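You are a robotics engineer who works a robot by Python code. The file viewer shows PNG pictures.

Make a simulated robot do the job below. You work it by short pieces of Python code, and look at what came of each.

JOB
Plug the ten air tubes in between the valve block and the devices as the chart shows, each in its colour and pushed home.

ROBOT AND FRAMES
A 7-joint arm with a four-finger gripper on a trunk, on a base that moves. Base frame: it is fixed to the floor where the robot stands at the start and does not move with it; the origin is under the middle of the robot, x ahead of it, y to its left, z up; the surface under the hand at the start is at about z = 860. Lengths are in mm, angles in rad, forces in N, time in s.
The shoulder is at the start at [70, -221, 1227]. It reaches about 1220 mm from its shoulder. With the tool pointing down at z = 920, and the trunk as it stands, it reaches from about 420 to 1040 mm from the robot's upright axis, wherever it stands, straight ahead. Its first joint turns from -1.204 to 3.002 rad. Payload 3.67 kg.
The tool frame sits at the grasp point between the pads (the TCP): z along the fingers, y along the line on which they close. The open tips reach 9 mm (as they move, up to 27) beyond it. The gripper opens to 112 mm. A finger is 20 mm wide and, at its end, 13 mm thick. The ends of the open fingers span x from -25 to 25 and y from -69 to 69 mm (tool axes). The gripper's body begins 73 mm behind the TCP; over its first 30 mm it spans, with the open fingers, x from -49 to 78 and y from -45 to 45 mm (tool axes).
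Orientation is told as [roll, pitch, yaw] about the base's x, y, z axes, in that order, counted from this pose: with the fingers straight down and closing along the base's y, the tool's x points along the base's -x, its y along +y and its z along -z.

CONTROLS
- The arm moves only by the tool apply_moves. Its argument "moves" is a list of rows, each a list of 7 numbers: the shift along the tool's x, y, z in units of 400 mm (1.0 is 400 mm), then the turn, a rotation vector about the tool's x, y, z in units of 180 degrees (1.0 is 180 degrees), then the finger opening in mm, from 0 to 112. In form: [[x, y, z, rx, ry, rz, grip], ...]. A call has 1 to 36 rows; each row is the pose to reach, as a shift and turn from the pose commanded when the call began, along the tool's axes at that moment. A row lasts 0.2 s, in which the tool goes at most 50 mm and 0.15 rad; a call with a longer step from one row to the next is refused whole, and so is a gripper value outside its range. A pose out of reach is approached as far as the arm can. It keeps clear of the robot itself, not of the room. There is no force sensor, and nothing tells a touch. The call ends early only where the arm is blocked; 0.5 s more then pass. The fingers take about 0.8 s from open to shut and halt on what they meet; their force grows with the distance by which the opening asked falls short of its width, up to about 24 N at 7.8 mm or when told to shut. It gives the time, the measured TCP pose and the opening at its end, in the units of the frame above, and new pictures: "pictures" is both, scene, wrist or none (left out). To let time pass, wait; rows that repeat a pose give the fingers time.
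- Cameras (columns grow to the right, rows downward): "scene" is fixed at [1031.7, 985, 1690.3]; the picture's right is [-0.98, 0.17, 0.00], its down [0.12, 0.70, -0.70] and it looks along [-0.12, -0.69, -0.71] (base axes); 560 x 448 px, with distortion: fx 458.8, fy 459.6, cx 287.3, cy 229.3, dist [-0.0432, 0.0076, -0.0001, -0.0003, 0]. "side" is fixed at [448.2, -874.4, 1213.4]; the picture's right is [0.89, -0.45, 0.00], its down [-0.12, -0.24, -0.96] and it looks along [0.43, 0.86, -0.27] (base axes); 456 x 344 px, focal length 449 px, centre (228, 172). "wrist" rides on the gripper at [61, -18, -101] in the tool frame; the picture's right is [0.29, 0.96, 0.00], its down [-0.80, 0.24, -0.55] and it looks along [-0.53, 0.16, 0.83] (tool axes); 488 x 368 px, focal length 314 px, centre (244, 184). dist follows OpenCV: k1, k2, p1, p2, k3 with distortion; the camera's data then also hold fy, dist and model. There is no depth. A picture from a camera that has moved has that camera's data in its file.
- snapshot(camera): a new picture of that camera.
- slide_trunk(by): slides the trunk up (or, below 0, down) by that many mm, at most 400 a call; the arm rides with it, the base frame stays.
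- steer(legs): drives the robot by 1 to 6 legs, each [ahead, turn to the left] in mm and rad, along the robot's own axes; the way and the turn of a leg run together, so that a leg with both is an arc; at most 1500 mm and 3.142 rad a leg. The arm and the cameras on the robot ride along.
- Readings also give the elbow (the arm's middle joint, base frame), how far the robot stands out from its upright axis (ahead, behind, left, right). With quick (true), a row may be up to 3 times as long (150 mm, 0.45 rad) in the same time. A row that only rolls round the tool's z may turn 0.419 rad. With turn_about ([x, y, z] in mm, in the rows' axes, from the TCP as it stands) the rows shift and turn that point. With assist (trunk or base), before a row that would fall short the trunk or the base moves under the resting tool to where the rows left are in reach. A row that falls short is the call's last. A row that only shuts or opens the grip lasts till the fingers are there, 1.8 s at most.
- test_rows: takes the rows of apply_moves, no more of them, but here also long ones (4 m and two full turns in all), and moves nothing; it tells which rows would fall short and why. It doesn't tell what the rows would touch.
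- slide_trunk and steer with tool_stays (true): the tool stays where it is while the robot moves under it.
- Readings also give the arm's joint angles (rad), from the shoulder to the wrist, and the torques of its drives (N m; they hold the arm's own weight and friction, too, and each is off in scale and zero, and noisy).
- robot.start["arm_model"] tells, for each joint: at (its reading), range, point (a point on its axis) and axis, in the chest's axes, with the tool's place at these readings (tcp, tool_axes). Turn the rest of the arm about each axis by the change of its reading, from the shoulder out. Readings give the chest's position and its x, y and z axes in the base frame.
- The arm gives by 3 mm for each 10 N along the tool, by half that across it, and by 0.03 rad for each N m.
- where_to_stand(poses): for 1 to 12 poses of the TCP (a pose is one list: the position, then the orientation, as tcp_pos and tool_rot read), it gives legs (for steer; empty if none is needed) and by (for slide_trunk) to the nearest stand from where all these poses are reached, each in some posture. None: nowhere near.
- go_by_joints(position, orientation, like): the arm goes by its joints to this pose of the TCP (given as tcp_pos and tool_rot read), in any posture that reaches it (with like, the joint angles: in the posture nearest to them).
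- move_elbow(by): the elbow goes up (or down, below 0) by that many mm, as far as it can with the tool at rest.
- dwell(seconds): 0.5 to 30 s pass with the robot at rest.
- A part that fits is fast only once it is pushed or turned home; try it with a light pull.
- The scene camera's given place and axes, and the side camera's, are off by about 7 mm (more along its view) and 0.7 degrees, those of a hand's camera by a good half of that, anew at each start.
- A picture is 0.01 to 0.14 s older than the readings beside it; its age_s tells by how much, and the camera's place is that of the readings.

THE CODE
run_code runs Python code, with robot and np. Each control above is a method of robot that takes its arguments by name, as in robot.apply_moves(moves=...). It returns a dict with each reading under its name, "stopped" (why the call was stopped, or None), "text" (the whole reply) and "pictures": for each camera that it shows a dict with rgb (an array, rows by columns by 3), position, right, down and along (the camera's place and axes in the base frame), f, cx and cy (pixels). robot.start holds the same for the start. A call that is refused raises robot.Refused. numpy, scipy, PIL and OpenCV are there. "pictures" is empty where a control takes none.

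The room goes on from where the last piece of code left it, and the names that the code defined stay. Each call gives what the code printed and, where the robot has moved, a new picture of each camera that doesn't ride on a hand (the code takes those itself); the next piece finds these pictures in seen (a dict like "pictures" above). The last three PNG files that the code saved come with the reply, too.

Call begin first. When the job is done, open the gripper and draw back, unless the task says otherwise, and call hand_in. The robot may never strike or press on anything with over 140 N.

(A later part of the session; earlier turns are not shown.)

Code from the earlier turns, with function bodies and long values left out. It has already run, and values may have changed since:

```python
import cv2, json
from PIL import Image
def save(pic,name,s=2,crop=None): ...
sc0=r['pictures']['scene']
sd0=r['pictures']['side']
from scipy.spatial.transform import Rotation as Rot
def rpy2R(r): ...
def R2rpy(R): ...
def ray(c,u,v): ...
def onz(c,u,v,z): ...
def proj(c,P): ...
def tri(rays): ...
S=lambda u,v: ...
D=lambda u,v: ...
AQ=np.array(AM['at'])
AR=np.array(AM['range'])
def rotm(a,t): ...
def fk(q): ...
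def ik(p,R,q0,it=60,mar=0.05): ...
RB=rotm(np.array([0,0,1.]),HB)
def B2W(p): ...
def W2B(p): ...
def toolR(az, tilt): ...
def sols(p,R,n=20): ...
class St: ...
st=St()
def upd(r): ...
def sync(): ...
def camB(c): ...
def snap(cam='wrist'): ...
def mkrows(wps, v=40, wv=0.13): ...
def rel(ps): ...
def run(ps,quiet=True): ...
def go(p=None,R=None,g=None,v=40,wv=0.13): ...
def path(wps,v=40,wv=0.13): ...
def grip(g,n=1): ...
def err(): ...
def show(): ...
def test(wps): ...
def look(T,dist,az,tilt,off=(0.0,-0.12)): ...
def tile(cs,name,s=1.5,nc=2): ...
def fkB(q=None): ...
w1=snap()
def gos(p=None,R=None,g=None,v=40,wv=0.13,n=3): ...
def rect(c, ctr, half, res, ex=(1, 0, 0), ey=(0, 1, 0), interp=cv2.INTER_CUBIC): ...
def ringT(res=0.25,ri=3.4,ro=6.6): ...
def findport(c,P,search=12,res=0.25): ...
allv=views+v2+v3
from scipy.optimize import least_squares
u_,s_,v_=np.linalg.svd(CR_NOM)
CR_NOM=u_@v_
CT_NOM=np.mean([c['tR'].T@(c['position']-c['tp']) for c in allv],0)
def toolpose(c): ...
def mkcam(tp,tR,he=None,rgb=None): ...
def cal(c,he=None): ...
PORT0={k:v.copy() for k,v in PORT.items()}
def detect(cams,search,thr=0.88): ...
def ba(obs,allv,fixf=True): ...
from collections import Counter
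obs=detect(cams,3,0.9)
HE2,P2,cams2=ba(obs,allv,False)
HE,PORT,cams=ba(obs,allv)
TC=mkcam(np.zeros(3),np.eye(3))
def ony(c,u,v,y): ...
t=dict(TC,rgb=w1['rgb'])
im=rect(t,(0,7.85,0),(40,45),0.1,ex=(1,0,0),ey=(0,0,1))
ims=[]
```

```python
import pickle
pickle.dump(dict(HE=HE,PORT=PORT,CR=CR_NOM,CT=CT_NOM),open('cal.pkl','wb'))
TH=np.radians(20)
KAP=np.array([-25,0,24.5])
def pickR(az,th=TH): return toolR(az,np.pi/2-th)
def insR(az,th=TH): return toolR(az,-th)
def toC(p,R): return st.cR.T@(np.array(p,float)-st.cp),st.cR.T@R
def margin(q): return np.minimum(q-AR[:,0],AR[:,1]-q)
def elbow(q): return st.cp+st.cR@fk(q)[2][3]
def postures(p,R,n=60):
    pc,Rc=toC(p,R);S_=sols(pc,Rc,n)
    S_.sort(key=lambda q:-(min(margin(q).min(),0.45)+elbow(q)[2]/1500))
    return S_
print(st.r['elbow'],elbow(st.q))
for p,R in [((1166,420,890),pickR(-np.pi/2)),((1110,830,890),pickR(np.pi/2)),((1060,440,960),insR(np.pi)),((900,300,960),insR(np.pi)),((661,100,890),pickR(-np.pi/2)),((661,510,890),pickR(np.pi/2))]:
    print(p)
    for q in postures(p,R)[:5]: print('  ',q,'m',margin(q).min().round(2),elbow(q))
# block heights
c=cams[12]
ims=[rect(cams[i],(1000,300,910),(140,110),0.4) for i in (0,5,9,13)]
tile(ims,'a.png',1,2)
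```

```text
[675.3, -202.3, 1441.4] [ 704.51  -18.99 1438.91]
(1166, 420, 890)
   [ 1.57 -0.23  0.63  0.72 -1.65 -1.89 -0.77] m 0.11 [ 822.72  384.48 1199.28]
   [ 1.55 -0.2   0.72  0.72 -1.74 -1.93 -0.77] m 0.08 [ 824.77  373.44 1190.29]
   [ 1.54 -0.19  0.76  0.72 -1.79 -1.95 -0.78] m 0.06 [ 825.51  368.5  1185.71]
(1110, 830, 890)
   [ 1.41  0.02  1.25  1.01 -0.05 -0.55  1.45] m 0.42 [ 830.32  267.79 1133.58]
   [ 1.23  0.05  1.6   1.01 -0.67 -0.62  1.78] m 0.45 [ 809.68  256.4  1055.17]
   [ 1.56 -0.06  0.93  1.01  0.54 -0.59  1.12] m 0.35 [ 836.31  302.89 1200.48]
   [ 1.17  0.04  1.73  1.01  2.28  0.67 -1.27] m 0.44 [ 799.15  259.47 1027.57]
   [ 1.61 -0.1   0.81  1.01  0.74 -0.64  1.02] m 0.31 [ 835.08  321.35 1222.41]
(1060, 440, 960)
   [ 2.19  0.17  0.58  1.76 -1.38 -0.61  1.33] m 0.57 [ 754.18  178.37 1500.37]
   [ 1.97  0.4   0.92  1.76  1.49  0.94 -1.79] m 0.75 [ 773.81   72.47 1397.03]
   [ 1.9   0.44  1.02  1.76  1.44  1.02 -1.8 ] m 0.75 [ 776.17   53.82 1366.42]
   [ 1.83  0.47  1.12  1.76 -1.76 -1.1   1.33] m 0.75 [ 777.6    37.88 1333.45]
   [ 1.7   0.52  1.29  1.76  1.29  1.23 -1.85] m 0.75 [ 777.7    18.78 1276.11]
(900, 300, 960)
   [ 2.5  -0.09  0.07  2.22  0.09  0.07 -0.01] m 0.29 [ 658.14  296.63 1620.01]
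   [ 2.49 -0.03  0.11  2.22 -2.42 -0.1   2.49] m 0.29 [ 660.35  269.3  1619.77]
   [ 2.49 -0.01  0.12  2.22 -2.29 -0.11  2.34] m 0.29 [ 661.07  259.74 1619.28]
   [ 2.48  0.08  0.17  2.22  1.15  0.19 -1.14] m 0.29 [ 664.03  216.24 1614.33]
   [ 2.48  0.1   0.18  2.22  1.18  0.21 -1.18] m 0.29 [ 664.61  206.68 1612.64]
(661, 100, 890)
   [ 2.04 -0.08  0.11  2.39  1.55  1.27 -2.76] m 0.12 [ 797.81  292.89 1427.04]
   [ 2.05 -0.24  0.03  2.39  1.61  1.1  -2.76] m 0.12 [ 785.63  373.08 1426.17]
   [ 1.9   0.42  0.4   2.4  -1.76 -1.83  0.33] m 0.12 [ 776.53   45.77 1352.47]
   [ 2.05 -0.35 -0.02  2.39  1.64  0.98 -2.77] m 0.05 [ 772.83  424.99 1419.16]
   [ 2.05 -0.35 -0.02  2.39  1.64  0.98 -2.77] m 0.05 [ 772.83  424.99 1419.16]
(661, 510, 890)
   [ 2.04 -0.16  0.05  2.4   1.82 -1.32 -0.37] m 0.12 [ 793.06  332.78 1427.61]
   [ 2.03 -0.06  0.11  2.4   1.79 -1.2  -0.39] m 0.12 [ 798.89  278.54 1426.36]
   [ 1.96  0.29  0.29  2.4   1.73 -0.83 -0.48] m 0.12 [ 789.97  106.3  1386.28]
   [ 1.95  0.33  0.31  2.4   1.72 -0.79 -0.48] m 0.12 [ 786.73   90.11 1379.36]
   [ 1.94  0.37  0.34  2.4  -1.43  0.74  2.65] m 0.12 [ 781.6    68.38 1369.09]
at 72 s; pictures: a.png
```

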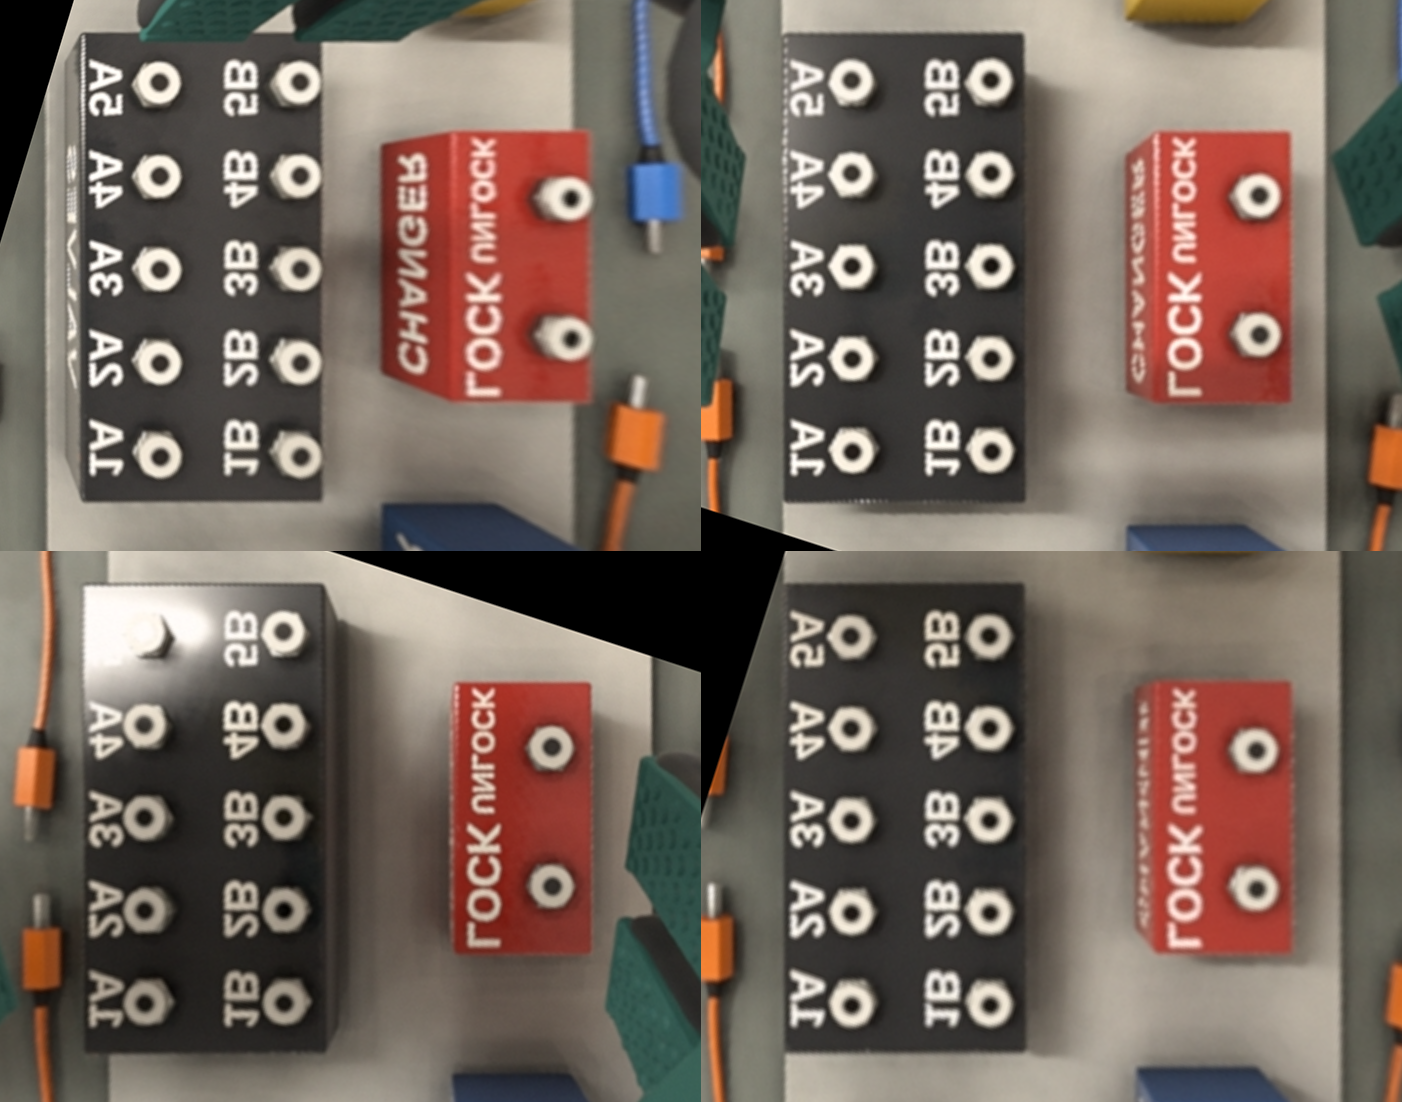

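```python
PS=[((1166,420,890),pickR(-np.pi/2)),((1110,830,890),pickR(np.pi/2)),((1160,-170,890),pickR(-np.pi/2)),((1173,230,890),pickR(np.pi/2)),((1060,440,960),insR(np.pi)),((900,300,960),insR(np.pi)),((661,100,890),pickR(-np.pi/2)),((661,510,890),pickR(np.pi/2)),((850,400,890),pickR(-np.pi/2)),((850,810,890),pickR(np.pi/2)),((780,-140,890),pickR(-np.pi/2))]
cp0,cR0=st.cp.copy(),st.cR.copy()
for stand in [(253,482,1226),(300,600,1226),(300,600,1330),(300,500,1330),(300,700,1330),(300,600,1390)]:
    st.cp=np.array(stand,float);st.cR=np.eye(3);s=''
    for p,R in PS:
        S_=postures(p,R,25)
        s+=(f' {margin(S_[0]).min():.2f}/{elbow(S_[0])[2]:.0f}' if S_ else '    none  ')
    print(stand,s)
st.cp,st.cR=cp0,cR0
```

```text
(253, 482, 1226)     none   0.41/1182 0.45/1276 0.58/1277 0.49/1531 0.28/1621 0.05/1415 0.11/1379 0.05/1414 0.50/1279 0.41/1442
(300, 600, 1226)  0.20/1282 0.49/1297 0.64/1301 0.47/1282 0.53/1573 0.19/1630    none      none   0.05/1443 0.48/1281 0.36/1320
(300, 600, 1330)  0.26/1299 0.52/1289 0.76/1306 0.47/1284 0.51/1603 0.24/1647 0.18/1359 0.20/1387 0.05/1445 0.61/1240 0.32/1299
(300, 500, 1330)  0.05/1232 0.52/1147 0.52/1333 0.53/1324 0.65/1499 0.23/1648 0.19/1391 0.19/1223 0.05/1427 0.55/1270 0.48/1434
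(300, 700, 1330)  0.40/1336 0.51/1353 0.58/1244 0.33/1189 0.47/1615 0.30/1642 0.26/1413 0.26/1399 0.44/1418 0.40/1432 0.46/1437
(300, 600, 1390)  0.18/1275 0.39/1333 0.70/1297 0.45/1270 0.49/1616 0.29/1649 0.31/1393 0.31/1393 0.05/1445 0.71/1259 0.23/1297
at 72 s; pictures: none, as the robot has not moved
```

```python
def gj(p,R,like=None):
    kw=dict(position=[float(x) for x in B2W(p)],orientation=[float(x) for x in R2rpy(RB@R)])
    if like is not None: kw['like']=[float(x) for x in like]
    r=robot.go_by_joints(**kw);upd(r);st.P=np.array(p,float);st.Q=R.copy()
    if r['stopped']: print('STOPPED',r['text']);sync()
p,R=np.array([880,300,1150.]),toolR(np.pi,0)
q,ok=ik(*toC(p,R),AQ);print(q,ok)
gj(p,R,q);show()
upd(robot.slide_trunk(by=110));print(st.cp)
hd=np.arctan2(st.cR[1,0],st.cR[0,0]);dv=np.array([295,685])-st.cp[:2];h=np.arctan2(dv[1],dv[0])
r=robot.steer(legs=[[0,h-hd],[float(np.linalg.norm(dv)),0],[0,-h]]);upd(r);sync();print(r['text']);print(st.cp,st.cR)
```

```text
[ 2.79 -0.08  0.06  2.05  0.08 -0.74 -0.  ] True
t 75.7 p [ 879.88  298.33 1149.8 ] err [-0.12 -1.67 -0.2 ] [ 2.01  1.99 -5.2 ] w 111.6 q [ 2.79 -0.07  0.07  2.05  0.07 -0.74  0.02]
[ 252.72  481.77 1336.5 ]
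t: 86.1
tcp_pos: [1035.6, 256.4, 1258.7]
tool_rot: [0.0, 0.001, -0.236]
gripper_width: 111.6
joint angles: [2.791, -0.079, 0.063, 2.049, 0.08, -0.74, 0.005]
joint torques: [22.68, 5.88, 0.63, -12.23, 0.09, 0.02, 0.38]
elbow: [695.4, 336.0, 1812.0]
trunk travel left (down, up): [-785.0, 55.0]
robot x, y, heading: [468.8, 581.1, -0.261]
stands out: [689.0, 280.0, 300.0, 300.0]
chest position: [467.5, 578.5, 1336.9]
chest axes: [[0.9659, -0.2591, -0.0003], [0.2591, 0.9659, -0.0001], [0.0004, 0.0, 1.0]]
[ 298.44  681.29 1336.9 ] [[ 1. -0.  0.]
 [ 0.  1.  0.]
 [-0. -0.  1.]]
at 86 s; pictures: scene, side
```

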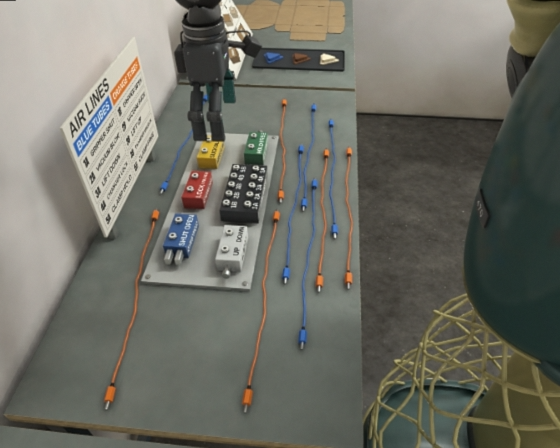

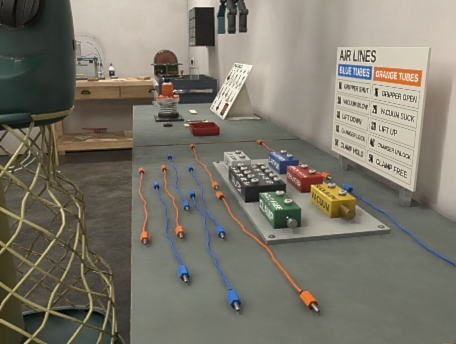

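```python
def refit(c,obs,sp=7,sr=0.012,sig=0.3):
    def mk(x):
        d=dict(c);Rm=Rot.from_rotvec(x[3:]).as_matrix();d['position']=c['position']+x[:3]
        for k in('right','down','along'): d[k]=Rm@c[k]
        return d
    P=np.array([o[0] for o in obs]);uv=np.array([o[1] for o in obs])
    f=lambda x:np.r_[((proj(mk(x),P)-uv)/sig).ravel(),x[:3]/sp,x[3:]/sr]
    s=least_squares(f,np.zeros(6),loss='soft_l1',x_scale=[1,1,1,.002,.002,.002])
    return mk(s.x),s.x,(proj(mk(s.x),P)-uv)
SC=camB(sc0);SD=camB(sd0)
man={'FREE':(641,345),'HOLD':(633,378),'5A':(645,443),'1A':(622,552),'5B':(588,441),'1B':(560,548),'DOWN':(567,633),'UP':(554,686),'BLOW':(506,357),'SUCK':(493,390),'UNLOCK':(465,466),'LOCK':(450,505),'OPEN':(415,598),'SHUT':(398,646)}
SC1,x,res=refit(SC,[(PORT[k],S(*v)) for k,v in man.items()]);print(x,res.std())
o=[(P,findport(SC1,P,3)) for P in PORT.values()];o=[(P,f[1]) for P,f in o if f and f[2]>0.5]
SC1,x,res=refit(SC,o,sig=0.15);print(len(o),x,res.std())
man={'FREE':(673,685),'HOLD':(640,652),'BLOW':(890,650),'SUCK':(847,620),'5A':(540,600),'UP':(474,487),'DOWN':(488,505),'SHUT':(653,487),'OPEN':(679,501),'LOCK':(737,543),'UNLOCK':(769,565),'5B':(628,594)}
SD1,x,res=refit(SD,[(PORT[k],D(*v)) for k,v in man.items()]);print(x,res.std())
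for n,a,b in [('chart top +V',(65,320),(868,70)),('chart top -V',(283,50),(1236,68)),('bot +V',(195,652),(848,478)),('bot -V',(355,350),(1178,643)),('foot',(335,422),(1140,703)),('plateC',(715,347),(590,845))]:
    print(n,tri([ray(SC1,*S(*a)),ray(SD1,*D(*b))]))
def fix(cam):
    c=snap(cam);d=dict(SC1 if cam=='scene' else SD1);d['rgb']=c['rgb'];return d
def loc(c,search=4,thr=0.9,ver=True):
    c=cal(c);o=[(k,findport(c,P,search)) for k,P in PORT.items() if k not in USED];o=[(k,f) for k,f in o if f and f[2]>thr]
    if ver: print('ports',[(k,tuple((f[0]-PORT[k])[:2].round(1))) for k,f in o])
    return c,o
USED=set()
gos([1000,400,1060],toolR(np.pi,0),40);show()
c,o=loc(snap());save(c,'w.png',2)
```

```text
[  2.83 -13.33   3.12  -0.    -0.01  -0.  ] 0.249782603566811
19 [  5.13 -14.24  -3.45  -0.    -0.01  -0.  ] 0.05174112089311683
[-0.65 -8.63 -0.5   0.    0.   -0.  ] 0.26119868482884107
chart top +V (array([1236.41,  507.39, 1213.17]), [1.0410111223198153, 1.041011122319917])
chart top -V (array([1236.52,   87.63, 1212.02]), [0.5832496392528955, 0.5832496392529365])
bot +V (array([1239.69,  509.73,  912.97]), [0.1314547385220755, 0.13145473852173165])
bot -V (array([1237.54,   87.66,  911.94]), [3.2488865797148123, 3.2488865797152857])
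foot (array([1253.63,  138.47,  859.21]), [2.500451559479498, 2.500451559479629])
plateC (array([884.28,  -3.59, 869.97]), [0.5639794316812868, 0.5639794316812996])
t 88.5 p [ 998.16  401.88 1061.8 ] err [-1.84  1.88  1.8 ] [-1.  -2.  -1.2] w 40.0 q [ 2.4   0.07 -0.07  1.92  0.01 -0.47 -0.1 ]
ports [('DOWN', (np.float64(-0.3), np.float64(-0.1))), ('UP', (np.float64(-0.4), np.float64(-0.1))), ('UNLOCK', (np.float64(-0.1), np.float64(-0.1))), ('OPEN', (np.float64(-0.2), np.float64(-0.0))), ('1B', (np.float64(-0.2), np.float64(-0.1)))]
at 88 s; pictures: scene, side, w.png
```

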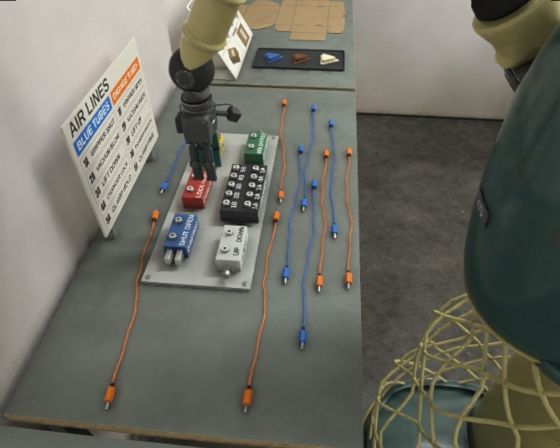

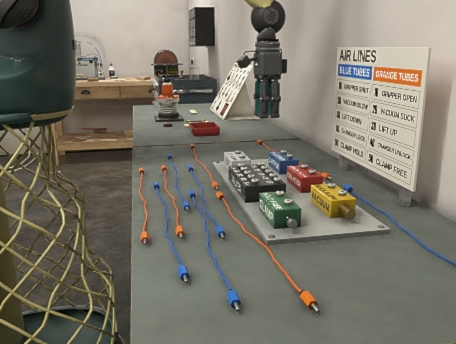

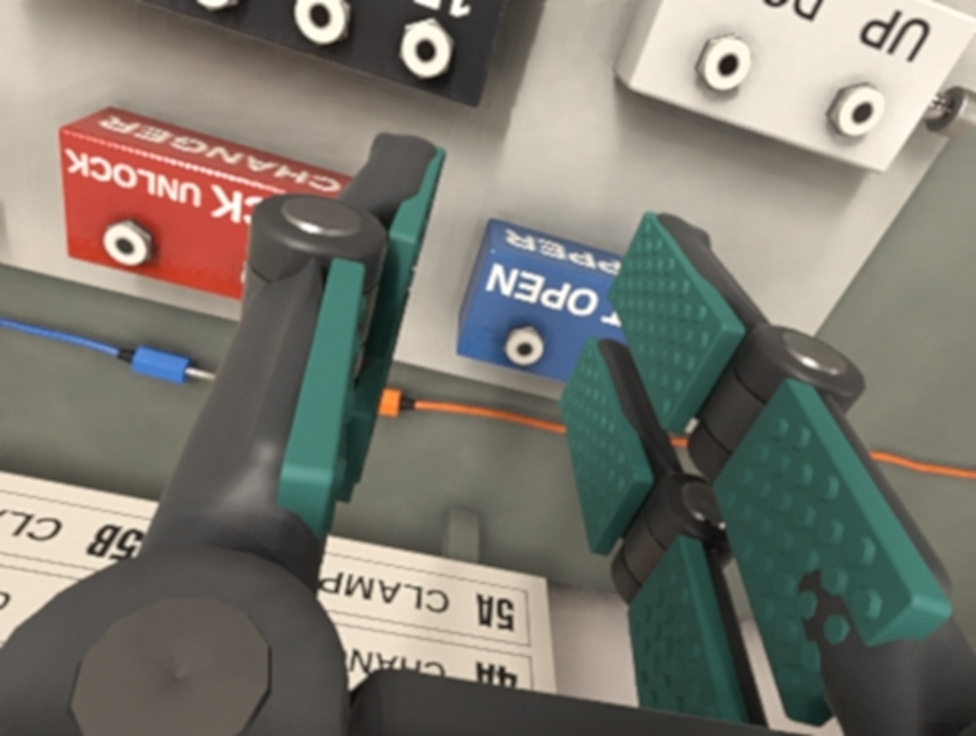

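```python
for uv in [(650,212),(609,292),(592,340),(560,400)]: print(ony(TC,uv[0]/2,uv[1]/2,20))
for uv in [(444,150)]: print(ony(TC,uv[0]/2,uv[1]/2,-20))
from scipy.spatial import ConvexHull
PL=dict(r=8.3,L=28.,pin=16.,pr=3.)
def frame(a,roll,up=np.array([0,0,1.])):
    a=a/np.linalg.norm(a);e1=np.cross(up,a);e1/=np.linalg.norm(e1);e2=np.cross(a,e1)
    return a,np.cos(roll)*e1+np.sin(roll)*e2,-np.sin(roll)*e1+np.cos(roll)*e2
def hexpts(F,a,e1,e2,r=None,L=None):
    r=r or PL['r'];L=L or PL['L'];t=np.arange(6)*np.pi/3
    ring=r*(np.cos(t)[:,None]*e1+np.sin(t)[:,None]*e2)
    return np.r_[F+ring,F-L*a+ring]
def cylpts(A,B,e1,e2,r,n=16):
    t=np.arange(n)*2*np.pi/n;ring=r*(np.cos(t)[:,None]*e1+np.sin(t)[:,None]*e2);return np.r_[A+ring,B+ring]
def sdist(uv,X):
    h=ConvexHull(uv);return (X@h.equations[:,:2].T+h.equations[:,2]).max(1)
def chroma(rgb,col):
    f=rgb.astype(np.float32);s=f.sum(2)+30
    if col=='o': return np.clip(((f[...,0]-f[...,2])/s-0.08)/0.30,0,1)
    return np.clip((np.minimum(f[...,2]-f[...,0],1.6*(f[...,2]-f[...,1]))/s-0.02)/0.22,0,1)
def drawplug(im,c,F,a,e1,e2,s,x0,y0):
    def q(P): return [tuple(np.round((u-[x0,y0])*s*16-8).astype(int)) for u in proj(c,P)]
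    h=q(hexpts(F,a,e1,e2));ln=lambda p,r_,col:cv2.line(im,p,r_,col,1,cv2.LINE_AA,4)
    for i in range(6): ln(h[i],h[(i+1)%6],(255,255,0));ln(h[6+i],h[6+(i+1)%6],(255,255,0));ln(h[i],h[i+6],(255,255,0))
    h=q(cylpts(F,F+PL['pin']*a,e1,e2,PL['pr']))
    for i in range(16): ln(h[16+i],h[16+(i+1)%16],(255,0,255))
    h=q(np.array([F,F+PL['pin']*a]));ln(h[0],h[1],(255,0,255))
def crop(c,P,half=50,s=6):
    u,v=proj(c,P)[0];x0,y0=int(u-half),int(v-half)
    im=cv2.copyMakeBorder(c['rgb'],300,300,300,300,cv2.BORDER_CONSTANT)[y0+300:y0+300+2*half,x0+300:x0+300+2*half]
    return cv2.resize(im,None,fx=s,fy=s,interpolation=cv2.INTER_CUBIC),x0,y0
def roi(c,pts,pad):
    uv=proj(c,pts);H,W=c['rgb'].shape[:2]
    x0,y0=np.clip(np.floor(uv.min(0)-pad).astype(int),0,[W-1,H-1]);x1,y1=np.clip(np.ceil(uv.max(0)+pad).astype(int),1,[W,H])
    X,Y=np.meshgrid(np.arange(x0,x1),np.arange(y0,y1));return X.ravel(),Y.ravel()
def bodyres(c,M,X,Y,F,a,e1,e2,sig,r=None,L=None,Wt=None):
    XY=np.stack([X+.5,Y+.5],1)
    d=sdist(proj(c,hexpts(F,a,e1,e2,r,L)),XY);m=1/(1+np.exp(np.clip(d/sig,-30,30)))
    # pin and boot hide the body where they stand in front of it
    vd=(F-c['position']);w=np.ones(len(X))
    L=L or PL['L']
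    if vd@a<0: o=sdist(proj(c,cylpts(F,F+16*a,e1,e2,3.2)),XY)
    else: o=sdist(proj(c,cylpts(F-L*a,F-(L+9)*a,e1,e2,3.8)),XY)
    m=m*(1/(1+np.exp(np.clip(-o/sig,-30,30))))
    return (m-M[Y,X])*(1 if Wt is None else Wt[Y,X])
ZT=867.4
def fitflat(cs,F0,az0,col,free=(),sigs=(2.5,1.0,0.55),z=None):
    x=np.array([F0[0],F0[1],az0,ZT if z is None else z,0,PL['r'],PL['L'],0]);names=['U','V','az','z','roll','r','L','el'];fi=[0,1,2]+[names.index(k) for k in free]
    Ms=[chroma(c['rgb'],col) for c in cs]
    def mod(x): return (np.array([x[0],x[1],x[3]]),*frame(np.array([np.cos(x[2]),np.sin(x[2]),x[7]]),x[4]))
    for sig in sigs:
        rs=[roi(c,hexpts(*mod(x)),3+3*sig) for c in cs]
        Mb=[cv2.GaussianBlur(M,(0,0),1.6*sig) if sig>0.9 else M for M in Ms]
        def f(y):
            xx=x.copy();xx[fi]=y
            return np.concatenate([bodyres(c,M,*r_,*mod(xx),sig,xx[5],xx[6]) for c,M,r_ in zip(cs,Mb,rs)])
        s=least_squares(f,x[fi],x_scale=np.array([1,1,.05,1,.2,1,1,.05])[fi],diff_step=None,loss='soft_l1',f_scale=0.3,max_nfev=30);x[fi]=s.x
    return x,mod(x),np.sqrt(np.mean(s.fun**2))
cs=[cams[i] for i in (0,8,9,13)]
x,m,e=fitflat(cs,(852,345),-np.pi/2,'o',('z','roll','r','L'));print(x,e)
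ims=[]
for c in cs:
    im,x0,y0=crop(c,m[0],35,6);drawplug(im,c,*m,6,x0,y0);ims.append(im)
cs=[cams[i] for i in (0,1,3,5,13)]
x,m,e=fitflat(cs,(1166.5,368.5),np.radians(-83),'o',('z','roll','r','L'));print(x,e)
for c in cs[1:]:
    im,x0,y0=crop(c,m[0],35,6);drawplug(im,c,*m,6,x0,y0);ims.append(im)
tile(ims,'a.png',1,4)
```

```text
[25.78 20.   21.99]
[ 6.73 20.   24.39]
[-3.83 20.   21.59]
[-22.76  20.    24.33]
[ 12.89 -20.    69.84]
[851.49 346.27  -1.58 865.57   0.19   8.62  27.67   0.  ] 0.09676275478339061
[1167.42  368.15   -1.46  867.23   -0.34    8.12   27.87    0.  ] 0.07880744461880262
at 88 s; pictures: a.png
```

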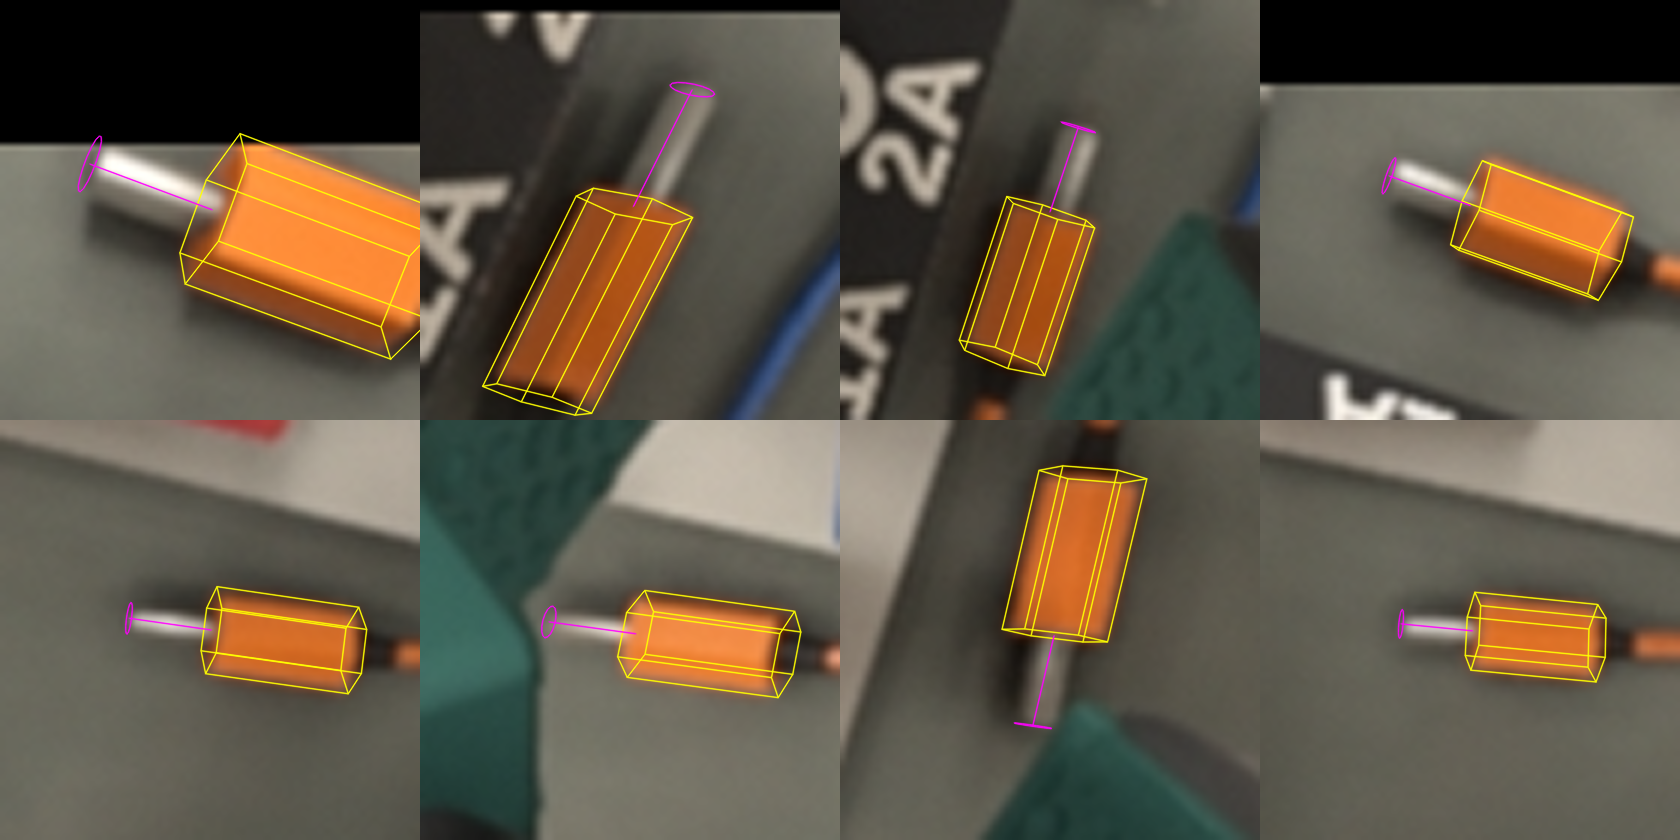

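```python
def pickpose(F,az,h=862.,back=16.,th=TH):
    R=pickR(az,th);a=np.array([np.cos(az),np.sin(az),0])
    K=np.array([F[0],F[1],0])-back*a;K[2]=h
    return K-R@KAP,R
F=np.array([1167.4,368.2,867.4]);az=-1.46
p,R=pickpose(F,az,862)
for q in postures(p,R)[:6]: print(q,margin(q).min(),elbow(q))
print(st.q)
ps=mkrows([([1080,470,1080],toolR(-np.pi/2,0.3),30),(p+[0,0,120],R,30)])
print(len(ps),robot.test_rows(moves=rel(ps))['text'])
```

```text
[ 1.64  0.09  0.45  1.2  -1.75 -1.6  -0.52] 0.4084202689040042 [ 889.45  433.64 1342.36]
[ 1.63  0.11  0.5   1.2  -1.79 -1.63 -0.52] 0.38077174433362027 [ 888.78  422.91 1336.78]
[ 1.71 -0.15  0.06  1.2  -1.37 -1.33 -0.52] 0.250934922733035 [ 882.47  545.17 1371.16]
[1.55 0.23 0.73 1.2  1.13 1.77 2.57] 0.23688860376295162 [ 880.65  370.18 1299.21]
[ 1.7  -0.28 -0.14  1.2  -1.16 -1.19 -0.56] 0.11979779570331939 [ 869.54  604.41 1367.11]
[ 1.49  0.28  0.87  1.2  -2.14 -1.84 -0.62] 0.1626145174585243 [ 873.02  345.56 1273.58]
[ 2.4   0.07 -0.07  1.92  0.01 -0.47 -0.1 ]
21 every row is in reach
at 88 s; pictures: scene, side
```

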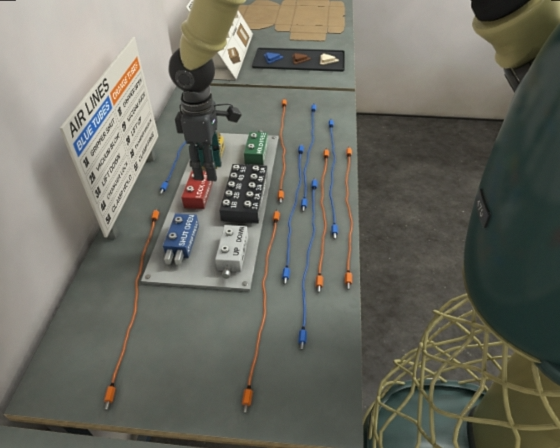

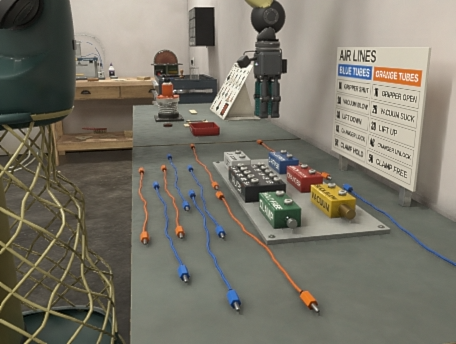

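```python
path([([1080,470,1080],toolR(-np.pi/2,0.3),30),(p+[-30,0,120],R,30)]);show();print(elbow(st.q))
gos(p+[0,0,60]);show();print(elbow(st.q))
c=cal(snap());x,m,e=fitflat([c],F,az,'o');print(x,e)
save(c,'w.png',2)
```

```text
t 93.8 p [1132.8   398.56 1014.2 ] err [-1.23  0.07  0.33] [-2.52  2.12 -5.37] w 30.1 q [ 1.96 -0.27 -0.05  1.46 -1.21 -1.21 -0.55]
[ 846.81  602.03 1492.89]
t 95.9 p [1167.35  400.74  953.7 ] err [ 3.32  2.26 -0.17] [-2.52  2.12 -5.37] w 30.1 q [ 1.81 -0.22 -0.02  1.28 -1.26 -1.27 -0.56]
[ 870.61  576.71 1424.27]
[1167.67  367.17   -1.46  867.4     0.      8.3    28.      0.  ] 0.12137852649045569
at 96 s; pictures: scene, side, w.png
```

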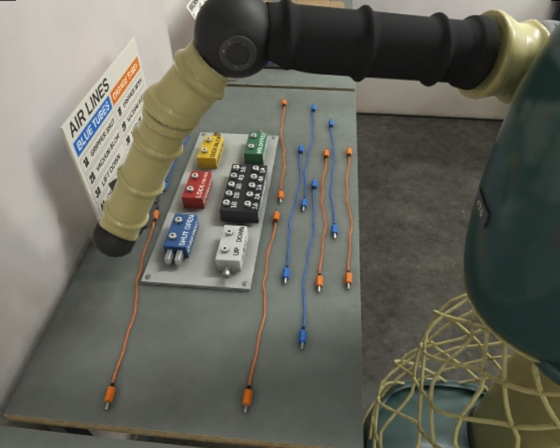

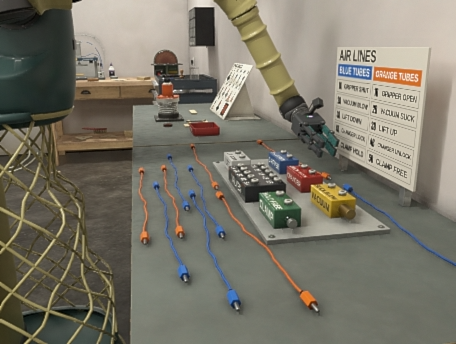

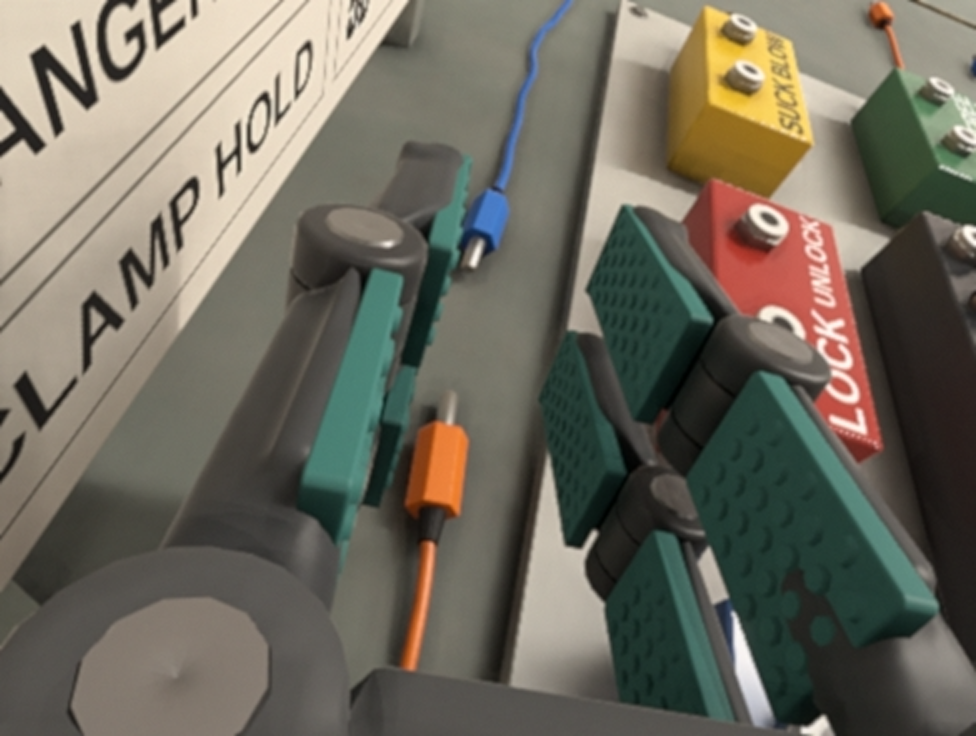

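```python
def jac(q=None,pt=None):
    pp,RR,pts,axs=fk(st.q if q is None else q)
    if pt is not None: pp=pp+RR@pt
    return (st.cR@np.cross(axs,pp-pts).T)/1000   # 3x7, m
def hold(n=2): return run([(st.P,st.Q,st.g)]*n)
def goto(p,R=None,v=20,n=2,g=None):
    # move so that the measured pose lands on p (uses the present offset between command and reading)
    c=snap();tp,tR=toolpose(c)
    Rn=st.Q if R is None else (R@tR.T@st.Q)
    return gos(st.P+(np.array(p)-tp),Rn,g,v=v,n=n)
p,R=pickpose(x[:2],x[2],876)
goto(p,R);show()
c1=cal(snap());x,m,e=fitflat([c1],x[:2],x[2],'o');print(x,e,'plug in tool',c1['tR'].T@(m[0]-c1['tp']))
x2,m2,e=fitflat([c,c1]+cs,x[:2],x[2],'o',('z','r','L','roll'));print(x2,e)
p,R=pickpose(x[:2],x[2],866)
goto(p,R,v=5);tau0=st.tau.copy();print(jac(pt=KAP)[2])
for k in range(7):
    c2=cal(snap());K=c2['tp']+c2['tR']@KAP
    print('cmd',(st.P+st.Q@KAP)[2].round(1),'K',K,'dtau',st.tau-tau0)
    if np.abs((st.tau-tau0)[4:6]).max()>0.7: break
    gos(st.P-[0,0,1],n=2)
im,x0,y0=crop(c2,m[0],70,6);x,m,e=fitflat([c2],x[:2],x[2],'o');drawplug(im,c2,*m,6,x0,y0);Image.fromarray(im).save('a.png');print(x,'plug in tool',c2['tR'].T@(m[0]-c2['tp']))
```

```text
t 97.3 p [1162.33  397.09  906.2 ] err [ 0.39  1.71 -2.02] [-1.79  6.13 -8.59] w 30.1 q [ 1.74 -0.22 -0.03  1.24 -1.28 -1.26 -0.53]
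[1168.57  368.13   -1.47  867.4     0.      8.3    28.      0.  ] 0.1372600034543843 plug in tool [-26.87  -3.01  40.62]
[1168.06  368.26   -1.47  866.52   -0.18    8.19   26.8     0.  ] 0.12631599738005395
[ 0.8  -0.01 -0.25 -0.24 -0.11 -0.19  0.  ]
cmd 867.7 K [1165.02  383.13  868.14] dtau [0. 0. 0. 0. 0. 0. 0.]
cmd 866.7 K [1165.62  384.08  867.15] dtau [-0.08 -1.38  0.4   0.22  0.04  0.08  0.03]
cmd 865.7 K [1165.82  383.92  866.75] dtau [ 0.02 -0.28  0.45  0.49  0.06  0.01 -0.02]
cmd 864.7 K [1165.64  381.79  865.9 ] dtau [ 0.34 -1.33  0.5   0.42  0.06  0.05  0.03]
cmd 863.7 K [1166.11  382.16  865.06] dtau [-0.29 -0.23  0.22 -0.03  0.02  0.   -0.01]
cmd 862.7 K [1165.98  382.74  864.01] dtau [ 0.03 -1.57  0.61  0.04  0.08 -0.01 -0.04]
cmd 861.7 K [1166.56  382.13  862.79] dtau [ 0.63 -2.21  0.71 -0.13 -0.03  0.09  0.02]
[1168.65  366.58   -1.46  867.4     0.      8.3    28.      0.  ] plug in tool [-15.32  -0.44  37.67]
at 104 s; pictures: scene, side, a.png
```

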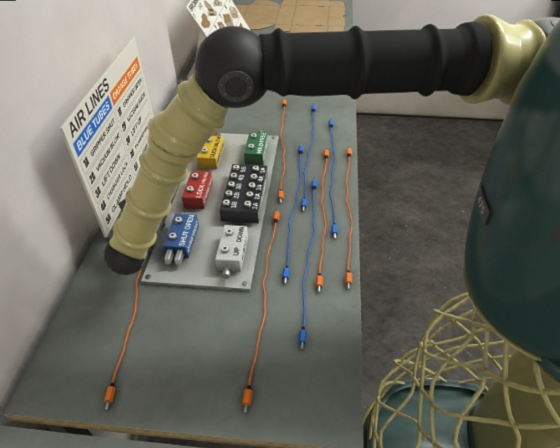

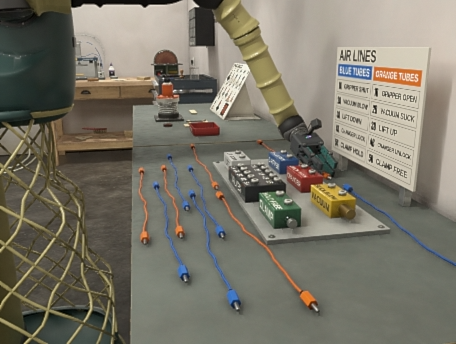

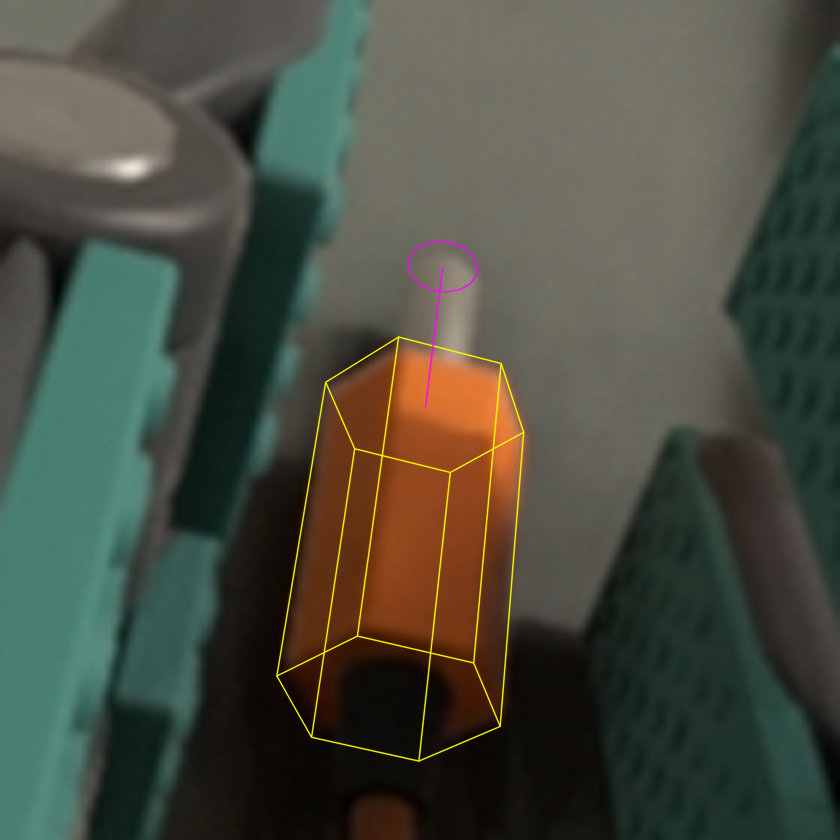

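```python
PL['r']=8.0;ZT=866.9
for k in range(6):
    c2=cal(snap());K=c2['tp']+c2['tR']@KAP
    print('cmd',(st.P+st.Q@KAP)[2].round(1),'K',K,'dtau',st.tau-tau0)
    if np.abs((st.tau-tau0)[4:6]).max()>0.45: break
    gos(st.P-[0,0,1],n=2)
im,x0,y0=crop(c2,m[0],70,6);x,m,e=fitflat([c2],x[:2],x[2],'o');drawplug(im,c2,*m,6,x0,y0);Image.fromarray(im).save('a.png');print(x,'plug in tool',c2['tR'].T@(m[0]-c2['tp']))
```

```text
cmd 860.7 K [1165.81  382.1   861.77] dtau [ 0.39 -1.5   1.01 -0.08  0.07 -0.06 -0.05]
cmd 859.7 K [1165.99  382.06  861.63] dtau [-0.16 -0.6   0.87  0.24  0.07  0.06 -0.03]
cmd 858.7 K [1166.27  381.84  861.14] dtau [-2.67 -3.15  2.44  0.55  0.5   0.87  0.06]
[1168.19  366.52   -1.46  866.9     0.      8.     28.      0.  ] plug in tool [-14.36  -0.31  37.08]
at 105 s; pictures: scene, side, a.png
```

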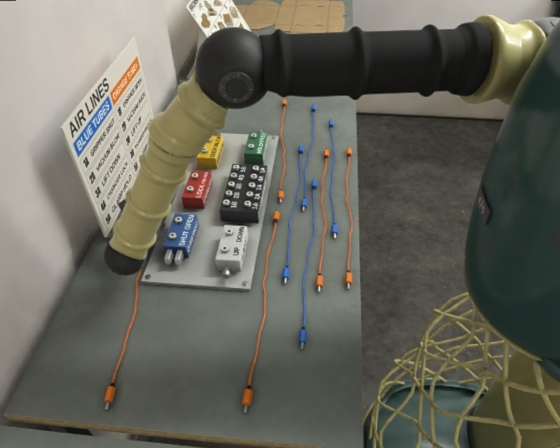

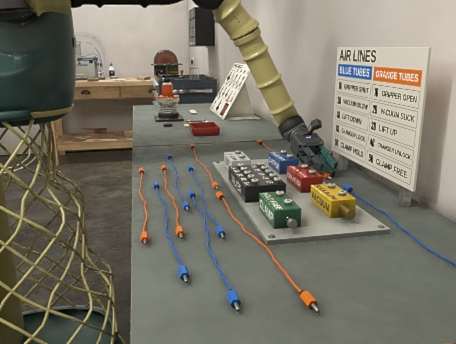

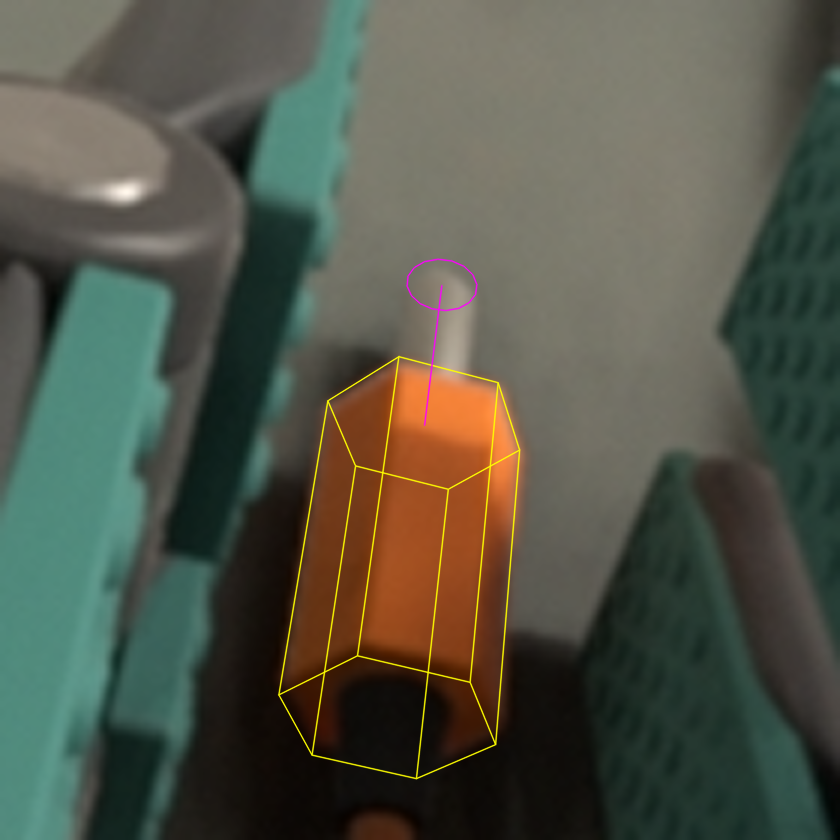

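```python
gos(st.P+[0,0,1.7],n=2);cpre=cal(snap());grip(0);hold(2);show();print(st.tau-tau0)
cg=cal(snap());save(cg,'w.png',2.5)
gos(st.P+[0,0,40],v=10);show();cl=cal(snap())
im,x0,y0=crop(dict(TC,rgb=cl['rgb']),[-14,0,37],70,6);Image.fromarray(im).save('a.png')
```

```text
t 107.0 p [1164.07  397.57  894.5 ] err [-1.02  0.35  2.23] [-1.8  -1.01  3.28] w 16.2 q [ 1.7  -0.2  -0.02  1.19 -1.29 -1.27 -0.53]
[ 0.03 -1.06  0.67 -0.09  0.02 -0.03 -0.04]
t 108.5 p [1163.58  397.85  933.3 ] err [-1.51  0.63  1.03] [-2.89 -0.08 -0.54] w 16.2 q [ 1.77 -0.21 -0.02  1.25 -1.27 -1.26 -0.54]
at 109 s; pictures: scene, side, w.png, a.png
```

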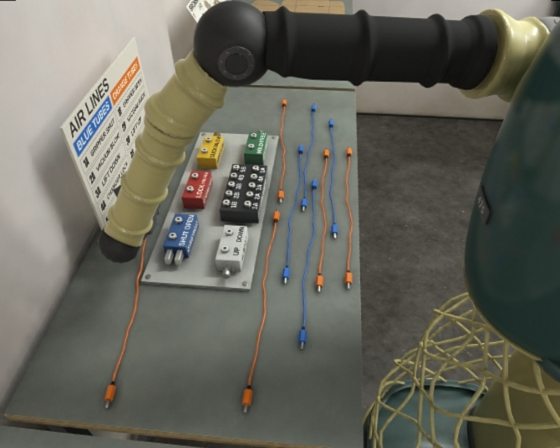

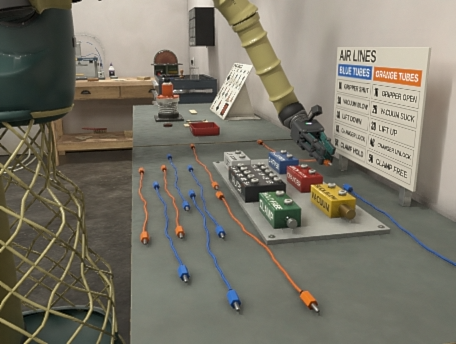

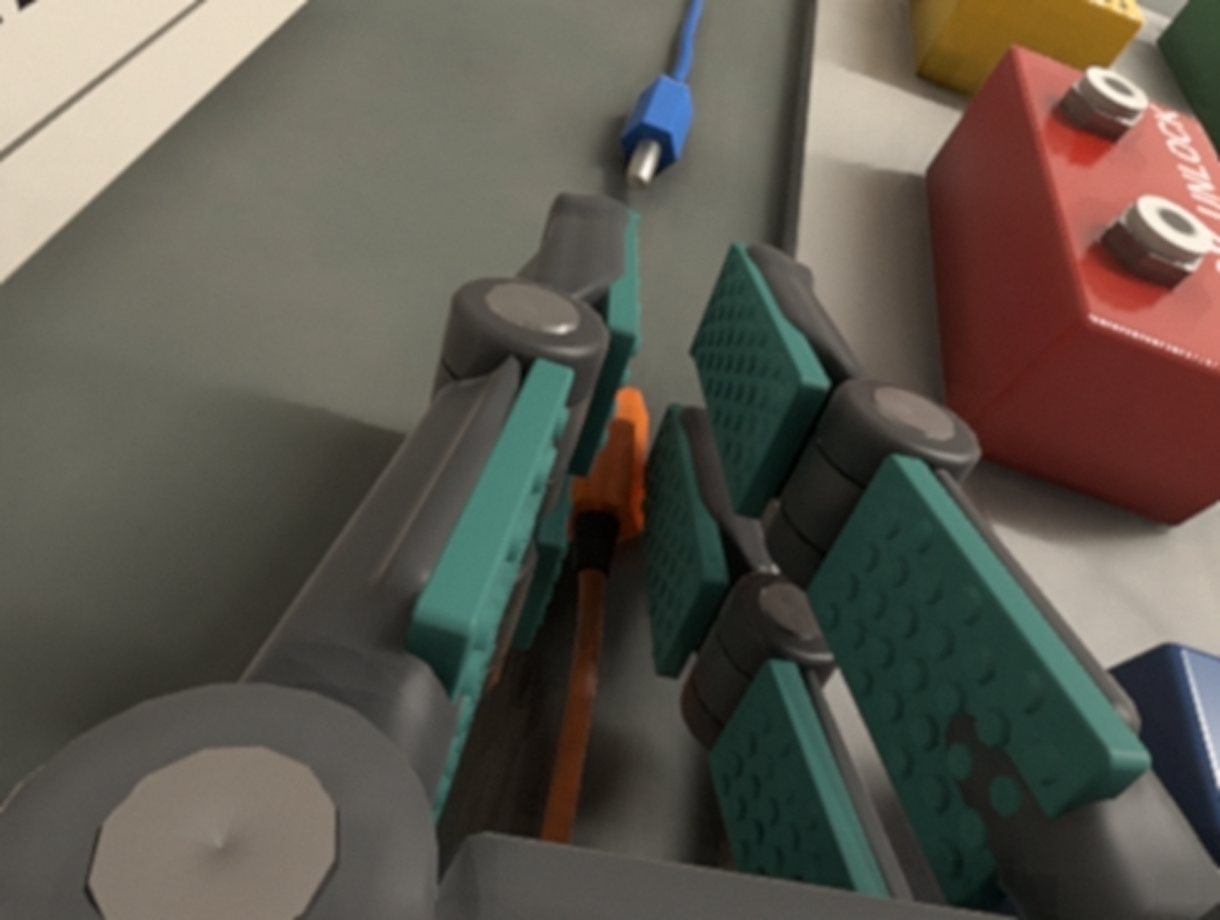

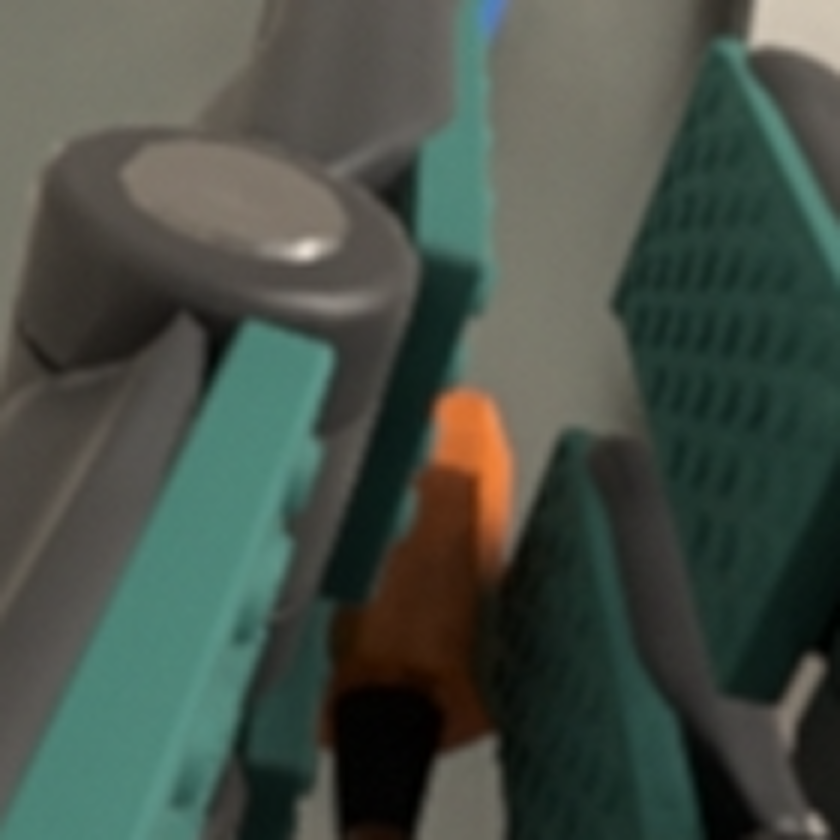

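```python
x,m,e=fitflat([cpre],x[:2],x[2],'o');
Ft=cpre['tR'].T@(m[0]-cpre['tp']);at=cpre['tR'].T@m[1];print(Ft,at)
def inspose(port,az,Ft,at,dz):
    # tool pose that puts the plug upright, its pin tip dz above the port top
    R=insR(az,np.arctan2(at[0],at[2]))
    a=R@at;ax=np.cross(a,[0,0,-1.]);R=Rot.from_rotvec(ax).as_matrix()@R
    return PORT[port]+[0,0,dz+PL['pin']]-R@Ft,R
Ft[1]=0;at=np.array([at[0],0,at[2]]);at/=np.linalg.norm(at)
p,R=inspose('OPEN',-np.pi/2,Ft,at,40)
path([([1130,420,1000],st.Q,0),(p+[0,0,20],R,0)],v=20,wv=0.1);gos(p);show();print(elbow(st.q))
c,o=loc(snap());save(c,'w.png',2)
def views2(name='a.png',sc=(90,60,380,448),sd=(120,60,456,344),s=3):
    a=fix('scene');b=fix('side');tile([a['rgb'][sc[1]:sc[3],sc[0]:sc[2]],b['rgb'][sd[1]:sd[3],sd[0]:sd[2]]],name,s,2);return a,b
views2();
```

```text
[-15.92   0.55  38.35] [0.34 0.   0.94]
t 114.7 p [1080.24  411.46 1006.2 ] err [ 0.68 -0.11  1.37] [0.96 3.76 1.37] w 16.2 q [ 2.01  0.74  0.62  1.65 -0.83 -0.77 -1.2 ]
[ 743.48  127.08 1486.33]
ports [('DOWN', (np.float64(-0.4), np.float64(0.7)))]
at 115 s; pictures: scene, side, w.png
```

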